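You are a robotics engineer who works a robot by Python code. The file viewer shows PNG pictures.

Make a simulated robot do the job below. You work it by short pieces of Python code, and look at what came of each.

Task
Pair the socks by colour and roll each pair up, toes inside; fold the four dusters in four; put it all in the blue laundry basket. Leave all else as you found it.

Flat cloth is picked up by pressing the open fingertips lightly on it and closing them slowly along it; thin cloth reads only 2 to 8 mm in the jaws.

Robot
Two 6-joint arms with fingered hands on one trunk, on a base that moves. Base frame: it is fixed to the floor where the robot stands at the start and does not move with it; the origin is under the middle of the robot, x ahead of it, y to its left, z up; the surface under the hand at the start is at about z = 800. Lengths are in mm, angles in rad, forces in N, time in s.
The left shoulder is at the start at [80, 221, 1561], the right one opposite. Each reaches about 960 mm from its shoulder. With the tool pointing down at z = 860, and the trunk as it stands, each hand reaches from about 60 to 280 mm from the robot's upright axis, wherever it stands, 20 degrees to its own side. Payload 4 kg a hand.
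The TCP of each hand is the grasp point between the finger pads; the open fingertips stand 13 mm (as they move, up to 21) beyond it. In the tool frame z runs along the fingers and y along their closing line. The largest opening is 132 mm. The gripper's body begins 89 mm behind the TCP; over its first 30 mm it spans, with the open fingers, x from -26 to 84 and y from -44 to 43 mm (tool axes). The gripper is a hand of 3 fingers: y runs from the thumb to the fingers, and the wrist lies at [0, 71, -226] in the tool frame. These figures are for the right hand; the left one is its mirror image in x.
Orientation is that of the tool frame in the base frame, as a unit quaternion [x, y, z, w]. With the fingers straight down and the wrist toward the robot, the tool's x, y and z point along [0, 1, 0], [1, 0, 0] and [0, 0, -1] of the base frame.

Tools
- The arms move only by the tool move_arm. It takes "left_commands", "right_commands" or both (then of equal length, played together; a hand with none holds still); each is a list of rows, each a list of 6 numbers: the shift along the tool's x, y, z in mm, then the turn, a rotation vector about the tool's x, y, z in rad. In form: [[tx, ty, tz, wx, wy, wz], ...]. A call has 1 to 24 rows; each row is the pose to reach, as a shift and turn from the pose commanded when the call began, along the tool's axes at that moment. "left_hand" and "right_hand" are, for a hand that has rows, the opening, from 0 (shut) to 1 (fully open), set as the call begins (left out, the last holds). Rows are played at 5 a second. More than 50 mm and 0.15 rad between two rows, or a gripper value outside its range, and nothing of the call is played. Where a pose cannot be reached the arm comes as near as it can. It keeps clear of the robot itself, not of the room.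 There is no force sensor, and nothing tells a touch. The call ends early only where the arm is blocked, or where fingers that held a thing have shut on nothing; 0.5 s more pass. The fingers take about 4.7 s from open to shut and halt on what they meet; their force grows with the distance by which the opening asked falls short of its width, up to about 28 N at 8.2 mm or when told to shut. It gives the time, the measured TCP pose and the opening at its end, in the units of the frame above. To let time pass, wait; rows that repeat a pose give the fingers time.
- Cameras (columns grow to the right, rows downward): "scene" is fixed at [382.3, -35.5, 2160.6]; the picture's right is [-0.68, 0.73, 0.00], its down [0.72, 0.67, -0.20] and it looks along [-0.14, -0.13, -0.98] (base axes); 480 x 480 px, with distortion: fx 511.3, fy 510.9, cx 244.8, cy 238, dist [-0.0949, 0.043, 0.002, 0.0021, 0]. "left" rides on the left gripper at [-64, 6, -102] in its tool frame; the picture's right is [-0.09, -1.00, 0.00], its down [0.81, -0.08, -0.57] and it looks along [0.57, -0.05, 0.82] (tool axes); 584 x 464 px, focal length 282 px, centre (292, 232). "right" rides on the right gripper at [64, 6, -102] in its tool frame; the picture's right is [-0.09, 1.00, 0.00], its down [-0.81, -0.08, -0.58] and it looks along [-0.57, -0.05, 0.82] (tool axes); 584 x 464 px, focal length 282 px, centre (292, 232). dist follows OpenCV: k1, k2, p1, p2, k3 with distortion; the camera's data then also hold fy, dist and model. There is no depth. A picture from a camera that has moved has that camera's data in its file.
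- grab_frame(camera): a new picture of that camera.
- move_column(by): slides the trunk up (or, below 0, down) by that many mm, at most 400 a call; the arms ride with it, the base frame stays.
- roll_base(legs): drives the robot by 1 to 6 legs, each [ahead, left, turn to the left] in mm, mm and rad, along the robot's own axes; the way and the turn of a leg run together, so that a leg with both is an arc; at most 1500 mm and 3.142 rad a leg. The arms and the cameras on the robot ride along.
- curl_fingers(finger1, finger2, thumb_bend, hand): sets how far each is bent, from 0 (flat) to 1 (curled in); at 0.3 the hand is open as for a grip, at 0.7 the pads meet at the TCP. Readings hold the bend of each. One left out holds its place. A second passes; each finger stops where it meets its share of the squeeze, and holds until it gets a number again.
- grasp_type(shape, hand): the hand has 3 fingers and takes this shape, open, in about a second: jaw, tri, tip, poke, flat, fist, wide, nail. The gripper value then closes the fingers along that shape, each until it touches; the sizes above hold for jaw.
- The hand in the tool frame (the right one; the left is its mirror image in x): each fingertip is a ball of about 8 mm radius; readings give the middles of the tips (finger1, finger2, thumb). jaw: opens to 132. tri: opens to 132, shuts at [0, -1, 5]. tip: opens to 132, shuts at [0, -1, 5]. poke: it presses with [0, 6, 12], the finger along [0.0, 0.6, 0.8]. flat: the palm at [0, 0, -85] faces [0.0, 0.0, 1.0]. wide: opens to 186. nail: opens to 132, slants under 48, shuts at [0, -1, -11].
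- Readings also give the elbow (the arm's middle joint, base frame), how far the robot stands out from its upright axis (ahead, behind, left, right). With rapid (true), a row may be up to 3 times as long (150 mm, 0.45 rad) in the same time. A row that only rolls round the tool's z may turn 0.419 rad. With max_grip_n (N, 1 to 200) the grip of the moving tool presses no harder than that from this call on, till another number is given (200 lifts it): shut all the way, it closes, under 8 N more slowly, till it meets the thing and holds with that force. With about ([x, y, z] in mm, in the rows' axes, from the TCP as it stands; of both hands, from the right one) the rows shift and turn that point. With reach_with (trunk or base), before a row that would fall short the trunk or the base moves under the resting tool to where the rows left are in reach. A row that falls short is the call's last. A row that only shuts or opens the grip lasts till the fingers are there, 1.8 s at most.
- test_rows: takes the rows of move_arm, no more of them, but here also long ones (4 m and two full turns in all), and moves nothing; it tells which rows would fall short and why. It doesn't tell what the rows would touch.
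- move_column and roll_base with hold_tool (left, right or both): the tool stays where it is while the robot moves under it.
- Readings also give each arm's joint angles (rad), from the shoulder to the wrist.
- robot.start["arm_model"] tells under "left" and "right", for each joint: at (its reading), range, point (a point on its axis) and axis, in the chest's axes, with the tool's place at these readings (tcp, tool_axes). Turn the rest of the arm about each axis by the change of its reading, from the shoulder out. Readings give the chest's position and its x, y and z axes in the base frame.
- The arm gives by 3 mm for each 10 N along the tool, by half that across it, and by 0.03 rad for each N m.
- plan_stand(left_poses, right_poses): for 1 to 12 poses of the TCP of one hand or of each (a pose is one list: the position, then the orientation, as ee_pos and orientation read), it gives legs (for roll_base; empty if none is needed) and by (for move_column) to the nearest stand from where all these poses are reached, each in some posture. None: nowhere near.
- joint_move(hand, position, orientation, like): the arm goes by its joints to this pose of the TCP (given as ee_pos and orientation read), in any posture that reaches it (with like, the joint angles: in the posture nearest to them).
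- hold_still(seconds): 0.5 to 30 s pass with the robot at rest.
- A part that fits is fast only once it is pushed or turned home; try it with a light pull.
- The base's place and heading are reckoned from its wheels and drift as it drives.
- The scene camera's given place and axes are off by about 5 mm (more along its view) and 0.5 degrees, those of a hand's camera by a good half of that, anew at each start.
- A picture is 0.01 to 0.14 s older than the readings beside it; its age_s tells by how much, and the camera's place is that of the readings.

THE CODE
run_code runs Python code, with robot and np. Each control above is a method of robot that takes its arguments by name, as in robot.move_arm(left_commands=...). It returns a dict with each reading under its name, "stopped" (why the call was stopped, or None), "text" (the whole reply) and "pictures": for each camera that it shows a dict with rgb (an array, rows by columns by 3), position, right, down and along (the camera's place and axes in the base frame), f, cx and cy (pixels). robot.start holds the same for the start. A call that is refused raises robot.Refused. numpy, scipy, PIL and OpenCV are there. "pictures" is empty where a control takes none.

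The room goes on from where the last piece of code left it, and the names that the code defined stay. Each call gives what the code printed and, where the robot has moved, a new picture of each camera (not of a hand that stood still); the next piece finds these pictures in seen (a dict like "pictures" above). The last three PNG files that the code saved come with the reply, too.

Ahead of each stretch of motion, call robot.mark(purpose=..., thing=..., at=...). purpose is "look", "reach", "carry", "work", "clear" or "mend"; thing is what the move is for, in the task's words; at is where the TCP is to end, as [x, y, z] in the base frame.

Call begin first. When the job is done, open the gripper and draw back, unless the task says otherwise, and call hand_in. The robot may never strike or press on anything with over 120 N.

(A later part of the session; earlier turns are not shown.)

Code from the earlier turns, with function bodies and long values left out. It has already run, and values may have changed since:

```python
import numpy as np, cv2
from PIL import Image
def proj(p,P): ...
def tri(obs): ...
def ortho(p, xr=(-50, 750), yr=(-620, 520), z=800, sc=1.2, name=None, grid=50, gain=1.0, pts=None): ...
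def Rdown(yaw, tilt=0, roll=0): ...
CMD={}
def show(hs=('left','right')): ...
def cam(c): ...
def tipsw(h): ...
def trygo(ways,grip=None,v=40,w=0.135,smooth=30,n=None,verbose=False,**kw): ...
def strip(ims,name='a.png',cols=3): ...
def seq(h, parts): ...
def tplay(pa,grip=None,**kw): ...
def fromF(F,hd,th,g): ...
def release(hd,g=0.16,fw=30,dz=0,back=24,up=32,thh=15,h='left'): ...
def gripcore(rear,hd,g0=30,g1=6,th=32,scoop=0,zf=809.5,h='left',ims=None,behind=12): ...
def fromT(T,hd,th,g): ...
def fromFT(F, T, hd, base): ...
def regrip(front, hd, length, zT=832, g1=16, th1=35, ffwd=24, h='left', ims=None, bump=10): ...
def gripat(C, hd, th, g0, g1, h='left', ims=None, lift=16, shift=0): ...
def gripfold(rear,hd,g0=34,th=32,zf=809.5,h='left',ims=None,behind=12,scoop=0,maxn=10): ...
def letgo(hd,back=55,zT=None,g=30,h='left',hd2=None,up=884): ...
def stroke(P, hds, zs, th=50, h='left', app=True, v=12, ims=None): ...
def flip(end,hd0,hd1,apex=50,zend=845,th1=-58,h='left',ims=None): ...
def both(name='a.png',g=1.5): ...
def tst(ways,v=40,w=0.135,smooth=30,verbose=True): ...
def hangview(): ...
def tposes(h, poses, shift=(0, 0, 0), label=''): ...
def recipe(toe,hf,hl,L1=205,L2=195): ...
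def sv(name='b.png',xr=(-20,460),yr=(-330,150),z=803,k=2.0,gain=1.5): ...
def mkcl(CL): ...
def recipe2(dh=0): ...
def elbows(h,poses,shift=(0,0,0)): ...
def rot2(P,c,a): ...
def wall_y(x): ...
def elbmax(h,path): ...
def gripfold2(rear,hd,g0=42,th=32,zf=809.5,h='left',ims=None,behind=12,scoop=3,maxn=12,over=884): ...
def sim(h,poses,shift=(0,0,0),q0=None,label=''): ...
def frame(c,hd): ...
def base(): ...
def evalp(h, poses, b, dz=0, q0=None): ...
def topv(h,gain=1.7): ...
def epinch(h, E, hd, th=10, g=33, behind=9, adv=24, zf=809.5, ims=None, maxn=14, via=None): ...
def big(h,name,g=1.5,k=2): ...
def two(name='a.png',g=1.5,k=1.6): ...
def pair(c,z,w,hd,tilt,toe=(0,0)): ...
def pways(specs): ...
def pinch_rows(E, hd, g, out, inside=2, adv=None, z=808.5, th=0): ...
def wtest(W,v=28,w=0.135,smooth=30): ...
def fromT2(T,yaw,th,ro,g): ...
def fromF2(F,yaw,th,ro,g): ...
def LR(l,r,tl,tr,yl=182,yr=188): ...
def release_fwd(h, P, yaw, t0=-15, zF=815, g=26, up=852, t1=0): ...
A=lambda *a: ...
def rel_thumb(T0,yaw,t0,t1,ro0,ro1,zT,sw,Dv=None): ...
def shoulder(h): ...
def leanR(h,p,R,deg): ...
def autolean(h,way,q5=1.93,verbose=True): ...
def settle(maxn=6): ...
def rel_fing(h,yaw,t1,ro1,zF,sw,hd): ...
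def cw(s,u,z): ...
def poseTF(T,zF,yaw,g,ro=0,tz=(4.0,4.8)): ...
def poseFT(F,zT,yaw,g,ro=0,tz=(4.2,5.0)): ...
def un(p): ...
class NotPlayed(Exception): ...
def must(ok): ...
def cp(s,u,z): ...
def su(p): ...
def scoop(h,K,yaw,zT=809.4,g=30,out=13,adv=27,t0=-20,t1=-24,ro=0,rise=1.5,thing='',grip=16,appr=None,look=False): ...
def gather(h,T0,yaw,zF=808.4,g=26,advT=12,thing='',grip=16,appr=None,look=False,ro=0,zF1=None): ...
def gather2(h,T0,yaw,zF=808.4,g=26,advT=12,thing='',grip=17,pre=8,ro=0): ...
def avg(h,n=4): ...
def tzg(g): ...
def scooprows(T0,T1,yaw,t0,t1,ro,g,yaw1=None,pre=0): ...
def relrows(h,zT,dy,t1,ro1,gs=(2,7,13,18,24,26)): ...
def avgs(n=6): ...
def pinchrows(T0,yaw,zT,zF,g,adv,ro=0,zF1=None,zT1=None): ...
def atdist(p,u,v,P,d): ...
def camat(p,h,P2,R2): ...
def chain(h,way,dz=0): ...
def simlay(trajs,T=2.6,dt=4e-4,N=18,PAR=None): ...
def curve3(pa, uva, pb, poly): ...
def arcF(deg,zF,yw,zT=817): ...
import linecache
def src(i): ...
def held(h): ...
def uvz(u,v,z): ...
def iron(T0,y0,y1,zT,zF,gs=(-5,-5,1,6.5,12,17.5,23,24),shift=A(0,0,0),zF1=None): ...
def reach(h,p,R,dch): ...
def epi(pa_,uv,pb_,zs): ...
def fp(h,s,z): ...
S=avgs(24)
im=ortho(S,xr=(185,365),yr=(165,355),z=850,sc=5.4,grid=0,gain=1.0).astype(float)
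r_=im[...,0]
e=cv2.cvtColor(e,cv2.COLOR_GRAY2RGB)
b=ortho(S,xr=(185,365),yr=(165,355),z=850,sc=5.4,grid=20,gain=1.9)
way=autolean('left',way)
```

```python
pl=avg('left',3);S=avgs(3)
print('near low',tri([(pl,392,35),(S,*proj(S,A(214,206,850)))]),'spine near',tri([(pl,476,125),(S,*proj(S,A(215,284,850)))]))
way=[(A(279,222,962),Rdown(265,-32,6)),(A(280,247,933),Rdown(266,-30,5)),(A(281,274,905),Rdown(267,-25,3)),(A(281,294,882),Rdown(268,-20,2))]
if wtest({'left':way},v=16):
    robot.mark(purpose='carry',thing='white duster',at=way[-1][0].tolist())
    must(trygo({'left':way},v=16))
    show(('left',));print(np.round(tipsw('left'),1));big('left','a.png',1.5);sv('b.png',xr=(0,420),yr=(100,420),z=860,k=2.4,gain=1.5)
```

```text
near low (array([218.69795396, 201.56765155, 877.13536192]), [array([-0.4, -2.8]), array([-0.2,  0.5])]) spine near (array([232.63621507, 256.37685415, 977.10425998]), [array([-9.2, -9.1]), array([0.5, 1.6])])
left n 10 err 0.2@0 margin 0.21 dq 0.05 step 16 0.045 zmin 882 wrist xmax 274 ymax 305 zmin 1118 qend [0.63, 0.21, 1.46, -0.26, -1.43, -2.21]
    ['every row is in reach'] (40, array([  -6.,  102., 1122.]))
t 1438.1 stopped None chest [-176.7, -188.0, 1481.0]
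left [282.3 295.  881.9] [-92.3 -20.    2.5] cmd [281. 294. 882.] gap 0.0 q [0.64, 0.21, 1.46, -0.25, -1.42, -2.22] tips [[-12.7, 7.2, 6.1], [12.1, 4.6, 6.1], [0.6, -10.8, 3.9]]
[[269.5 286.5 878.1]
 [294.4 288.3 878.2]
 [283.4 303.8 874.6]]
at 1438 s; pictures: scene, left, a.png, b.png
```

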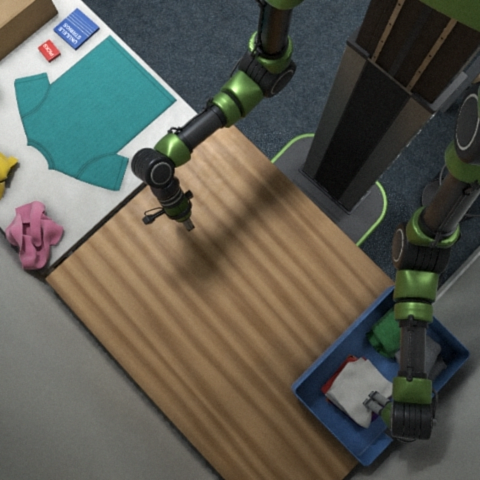

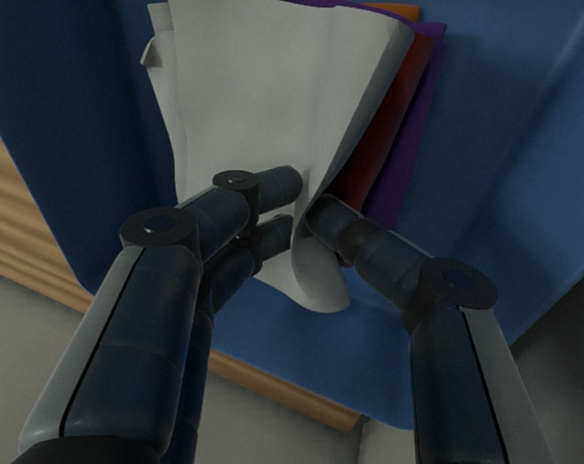

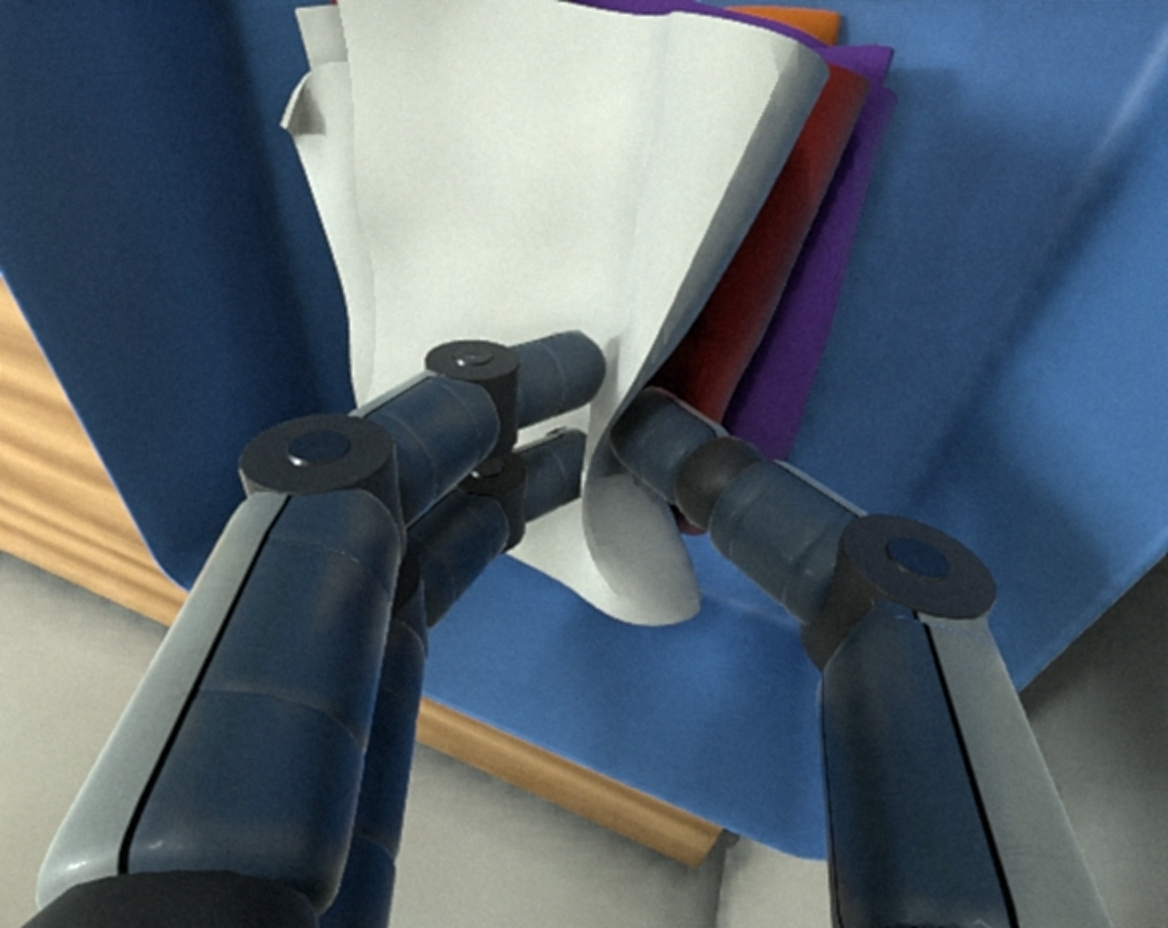

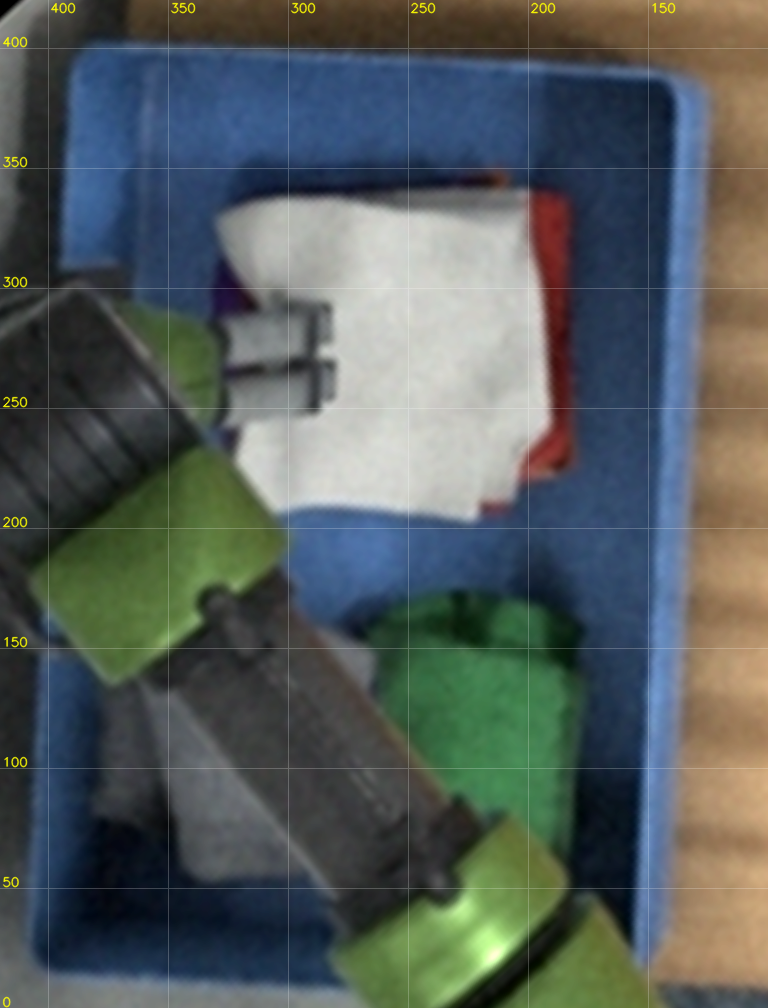

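```python
P,R=CMD['left'];F0=P+R@A(0,6.5,5.5);print(F0)
pre=[(P+A(0,-4,-5),R),(P+A(0,-9,-10),Rdown(268,-18,1))]
F1=F0+A(0,-9,-10)
sw=[(-2,-1,6,-16),(-3,-2,11,-13),(-4,-3,17,-10),(-5,-4,22,-7),(-6,-4,28,-4),(-6,-4,34,-2),(-6,-4,39,0),(-6,-3,44,1),(-5,-2,45,1)]
rows=[fromF2(F1+A(0,dy,dz),268,t,1,g) for dy,dz,g,t in sw]
p,R=rows[-1]
rows+=[(p+A(0,2,8),R),(p+A(0,2,26),Rdown(268,-2,1)),(p+A(0,-10,55),Rdown(268,-7,2))]
print(np.round(p+R@A(0,-31.5,4)),elbmax('left',rows))
robot.mark(purpose='clear',thing='white duster',at=rows[-1][0].tolist())
must(tplay({'left':pre}))
must(tplay({'left':rows},{'left':45/132}))
show(('left',));big('left','a.png',1.5);sv('b.png',xr=(0,420),yr=(100,420),z=860,k=2.4,gain=1.5)
```

```text
[280.91305428 286.01020029 879.05796991]
[283. 334. 869.] (64, array([ -10.,   92., 1119.]))
t 1442.3 stopped None chest [-176.8, -188.2, 1481.0]
left [282.8 294.  926.9] [-92.5  -6.9   2.6] cmd [281.9 292.4 927.6] gap 46.5 q [0.55, 0.13, 1.68, -0.46, -1.45, -2.16] tips [[-11.8, 30.7, 4.3], [11.8, 31.2, 4.7], [-0.5, -32.5, 4.1]]
at 1442 s; pictures: scene, left, a.png, b.png
```

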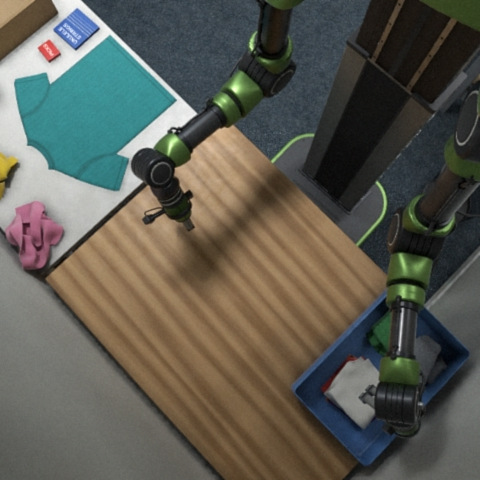

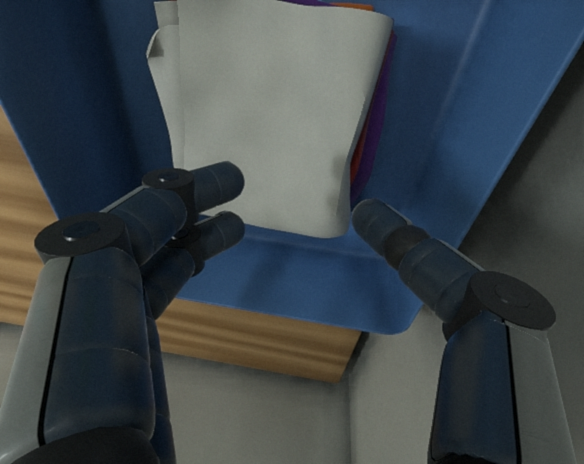

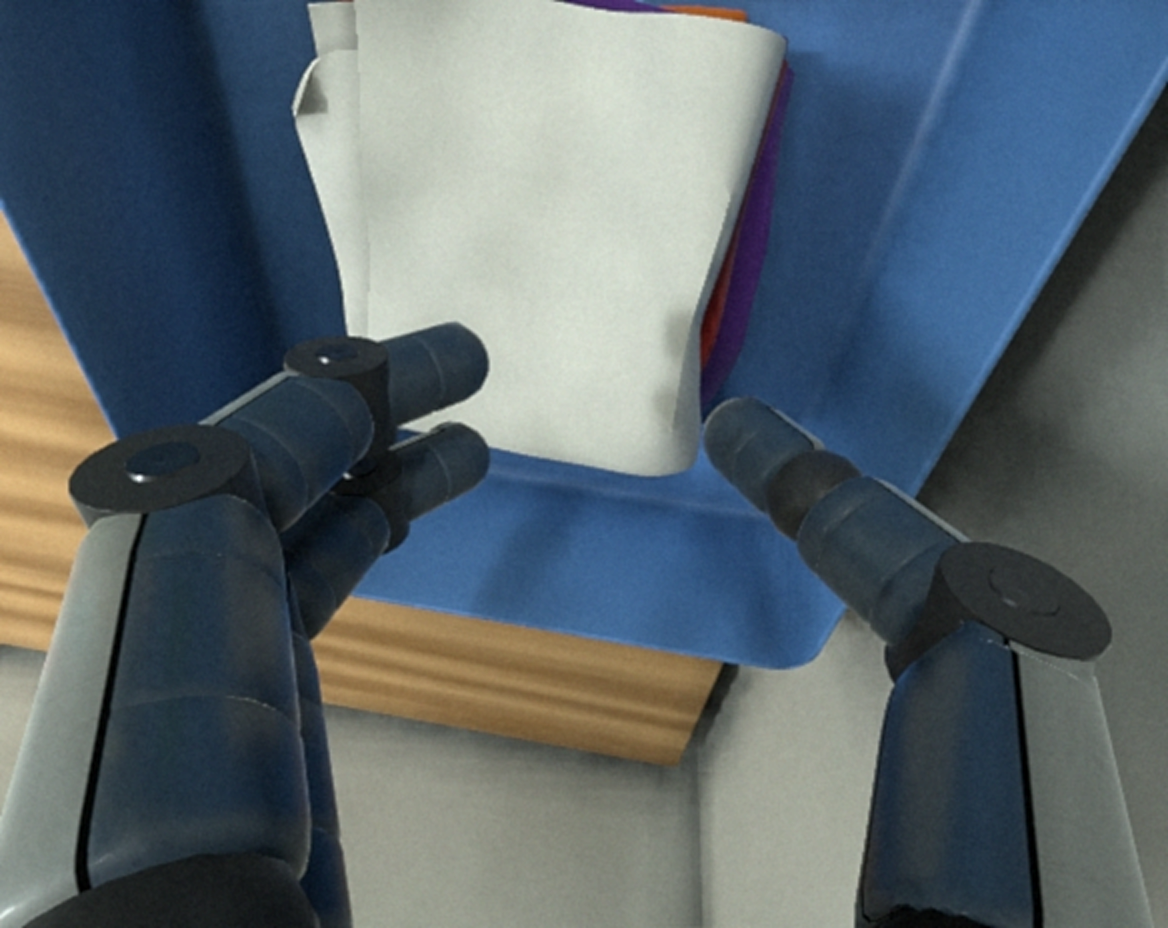

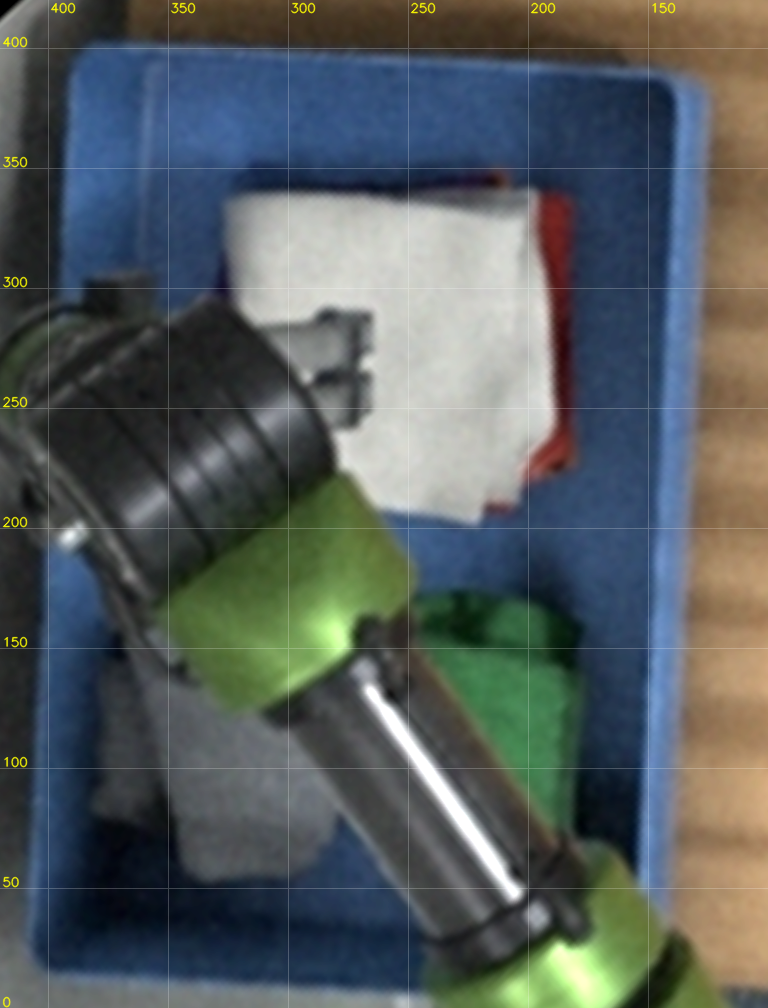

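```python
p0,R0=CMD['right']
WL=[(A(278,268,985),Rdown(266,-12,4)),(A(245,160,1035),Rdown(255,-14,4)),(A(205,30,1050),Rdown(240,-10,3))]
WR=[(p0+A(-8,0,60),Rdown(250,-3,0)),(A(215,-375,1030),Rdown(235,-2,0))]
robot.mark(purpose='clear',thing='blue laundry basket',at=WL[-1][0].tolist())
if wtest({'left':WL,'right':WR},v=30):
    must(trygo({'left':WL,'right':WR},{'left':0.8,'right':0.8},v=30))
show()
S=avgs(10)
ortho(S,xr=(0,420),yr=(110,410),z=845,sc=2.5,grid=20,gain=1.45,name='b.png')
s0=robot.start['pictures']['scene']['rgb']
Image.fromarray(np.hstack([cv2.resize(s0,None,fx=2,fy=2,interpolation=cv2.INTER_CUBIC),cv2.resize(S['rgb'],None,fx=2,fy=2,interpolation=cv2.INTER_CUBIC)])).save('s.png')
two('g.png',1.3,1.5)
```

```text
left n 12 err 0.0@10 margin 0.09 dq 0.10 step 29 0.058 zmin 944 wrist xmax 269 ymax 249 zmin 1177 qend [-0.08, -0.14, 2.37, -0.48, -1.91, -2.22]
right n 12 err 0.3@8 margin 0.25 dq 0.05 step 14 0.038 zmin 886 wrist xmax 246 ymax -426 zmin 1116 qend [0.06, -0.17, 2.31, 0.56, -1.73, 2.32]
    ['every row is in reach'] (97, array([ -23.,   78., 1114.]))
t 1445.4 stopped None chest [-177.3, -188.8, 1481.0]
left [ 204.3   31.3 1048.6] [-120.2   -9.5    3. ] cmd [ 205.   30. 1050.] gap 103.8 q [-0.08, -0.15, 2.38, -0.48, -1.9, -2.23] tips [[-11.9, 60.6, 4.8], [12.1, 59.4, 4.6], [-0.1, -61.9, 3.7]]
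right [ 216.6 -374.9 1030.5] [-1.248e+02 -2.100e+00  1.000e-01] cmd [ 215. -375. 1030.] gap 105.8 q [0.05, -0.18, 2.32, 0.56, -1.73, 2.33] tips [[12.8, 60.7, 6.1], [-12.0, 60.4, 4.8], [0.1, -61.8, 4.9]]
at 1445 s; pictures: scene, right, left, b.png, s.png, g.png
```

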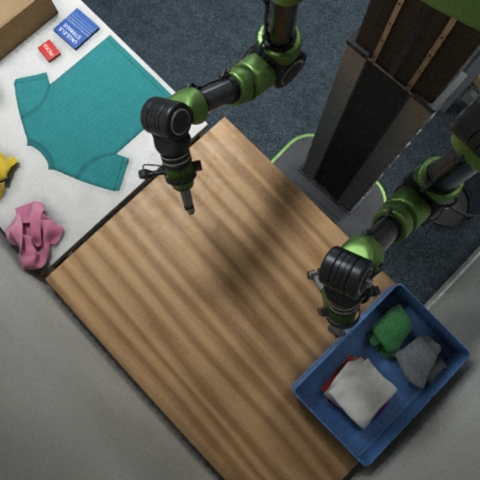

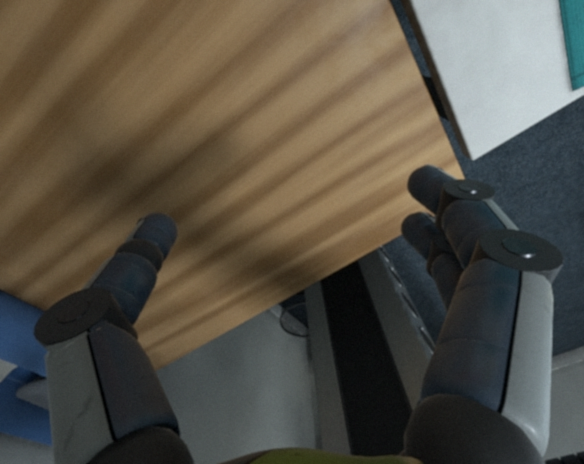

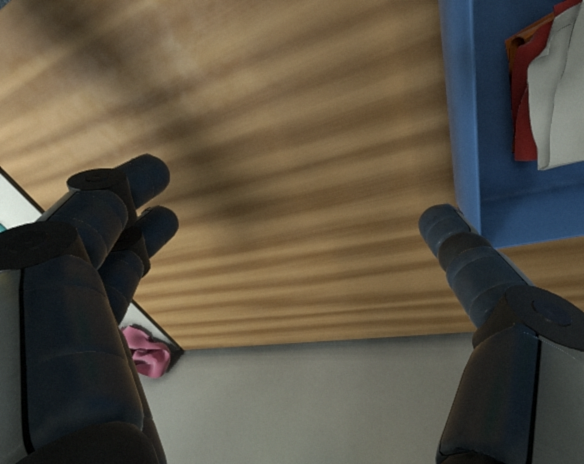

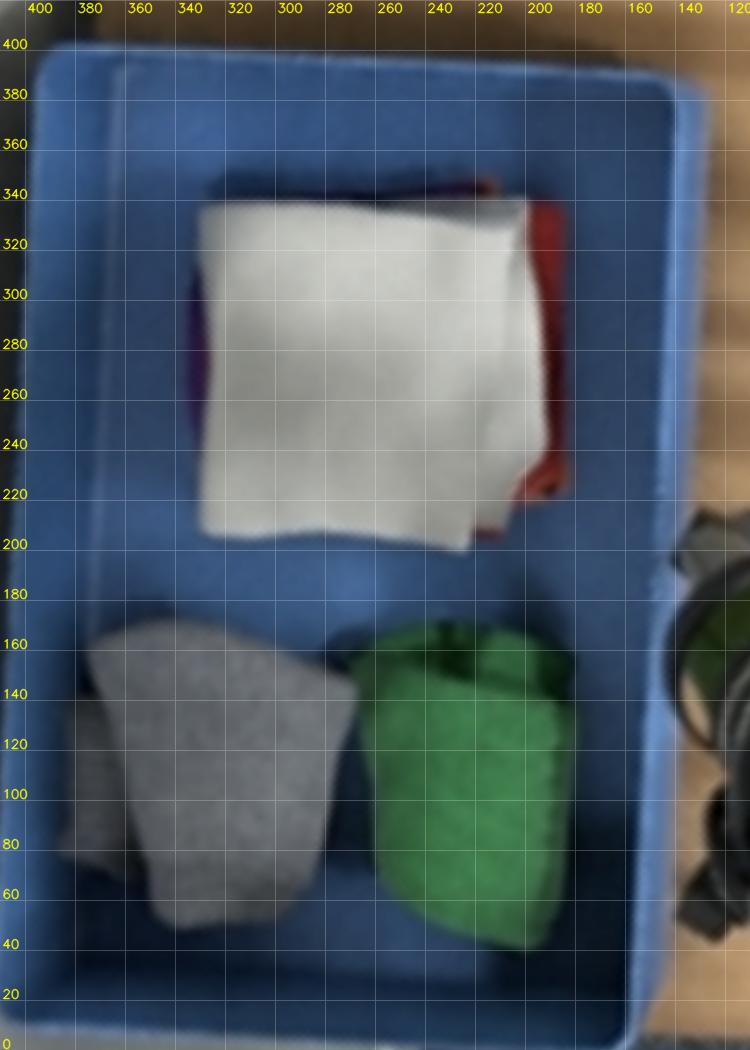

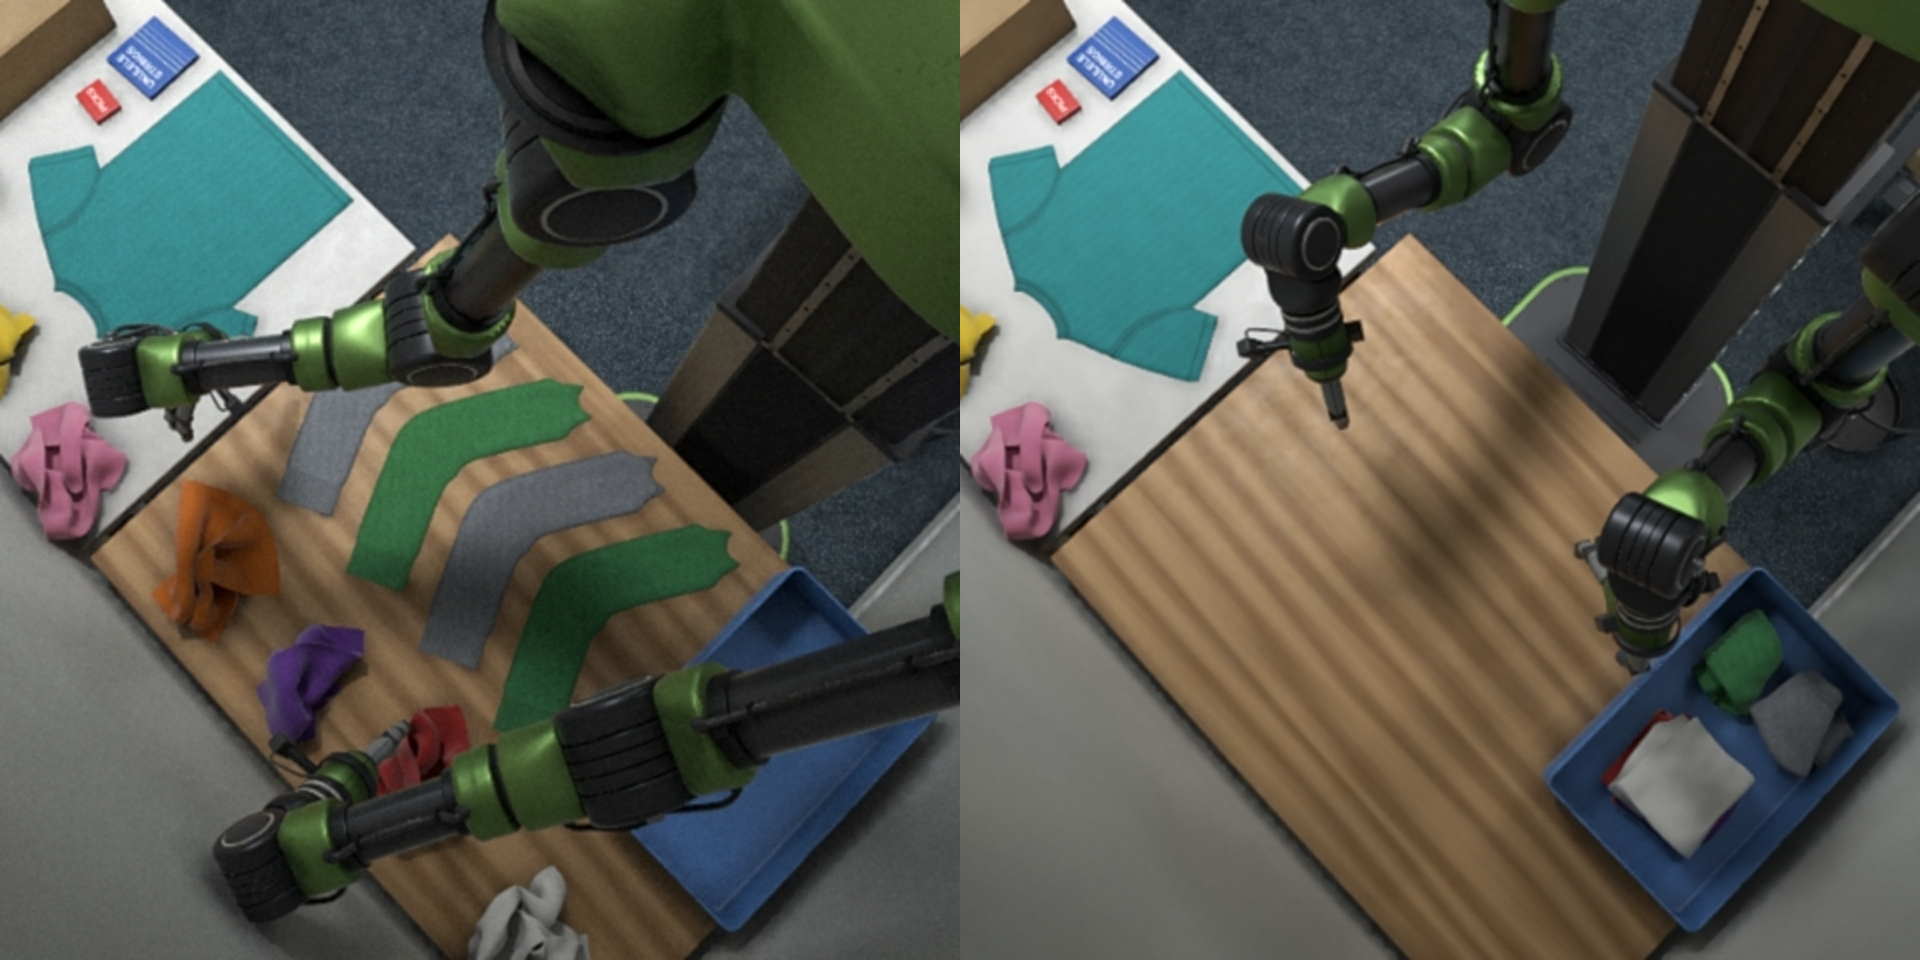

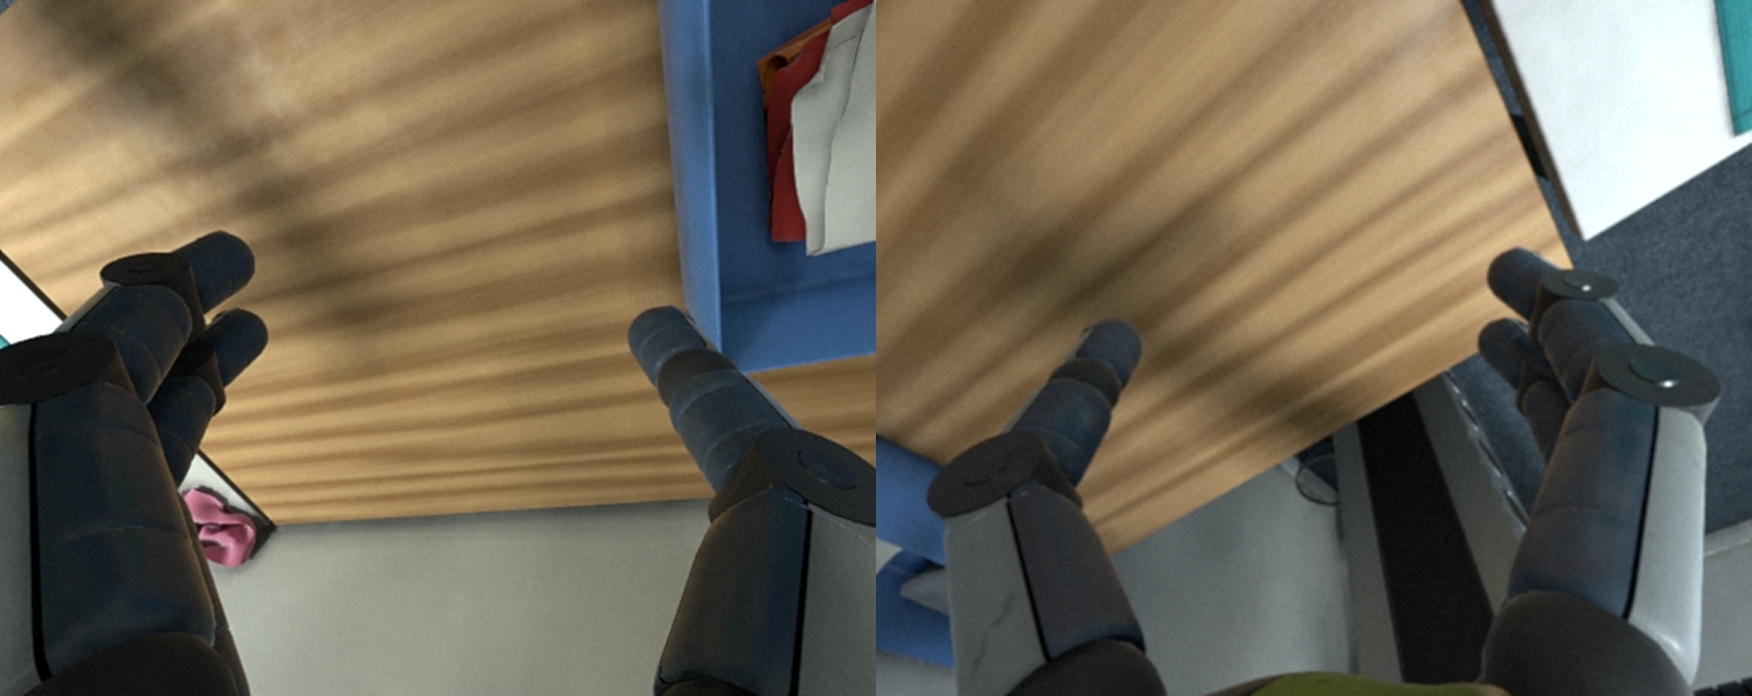

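Request:
hand_in()

```text
Handed in.
```

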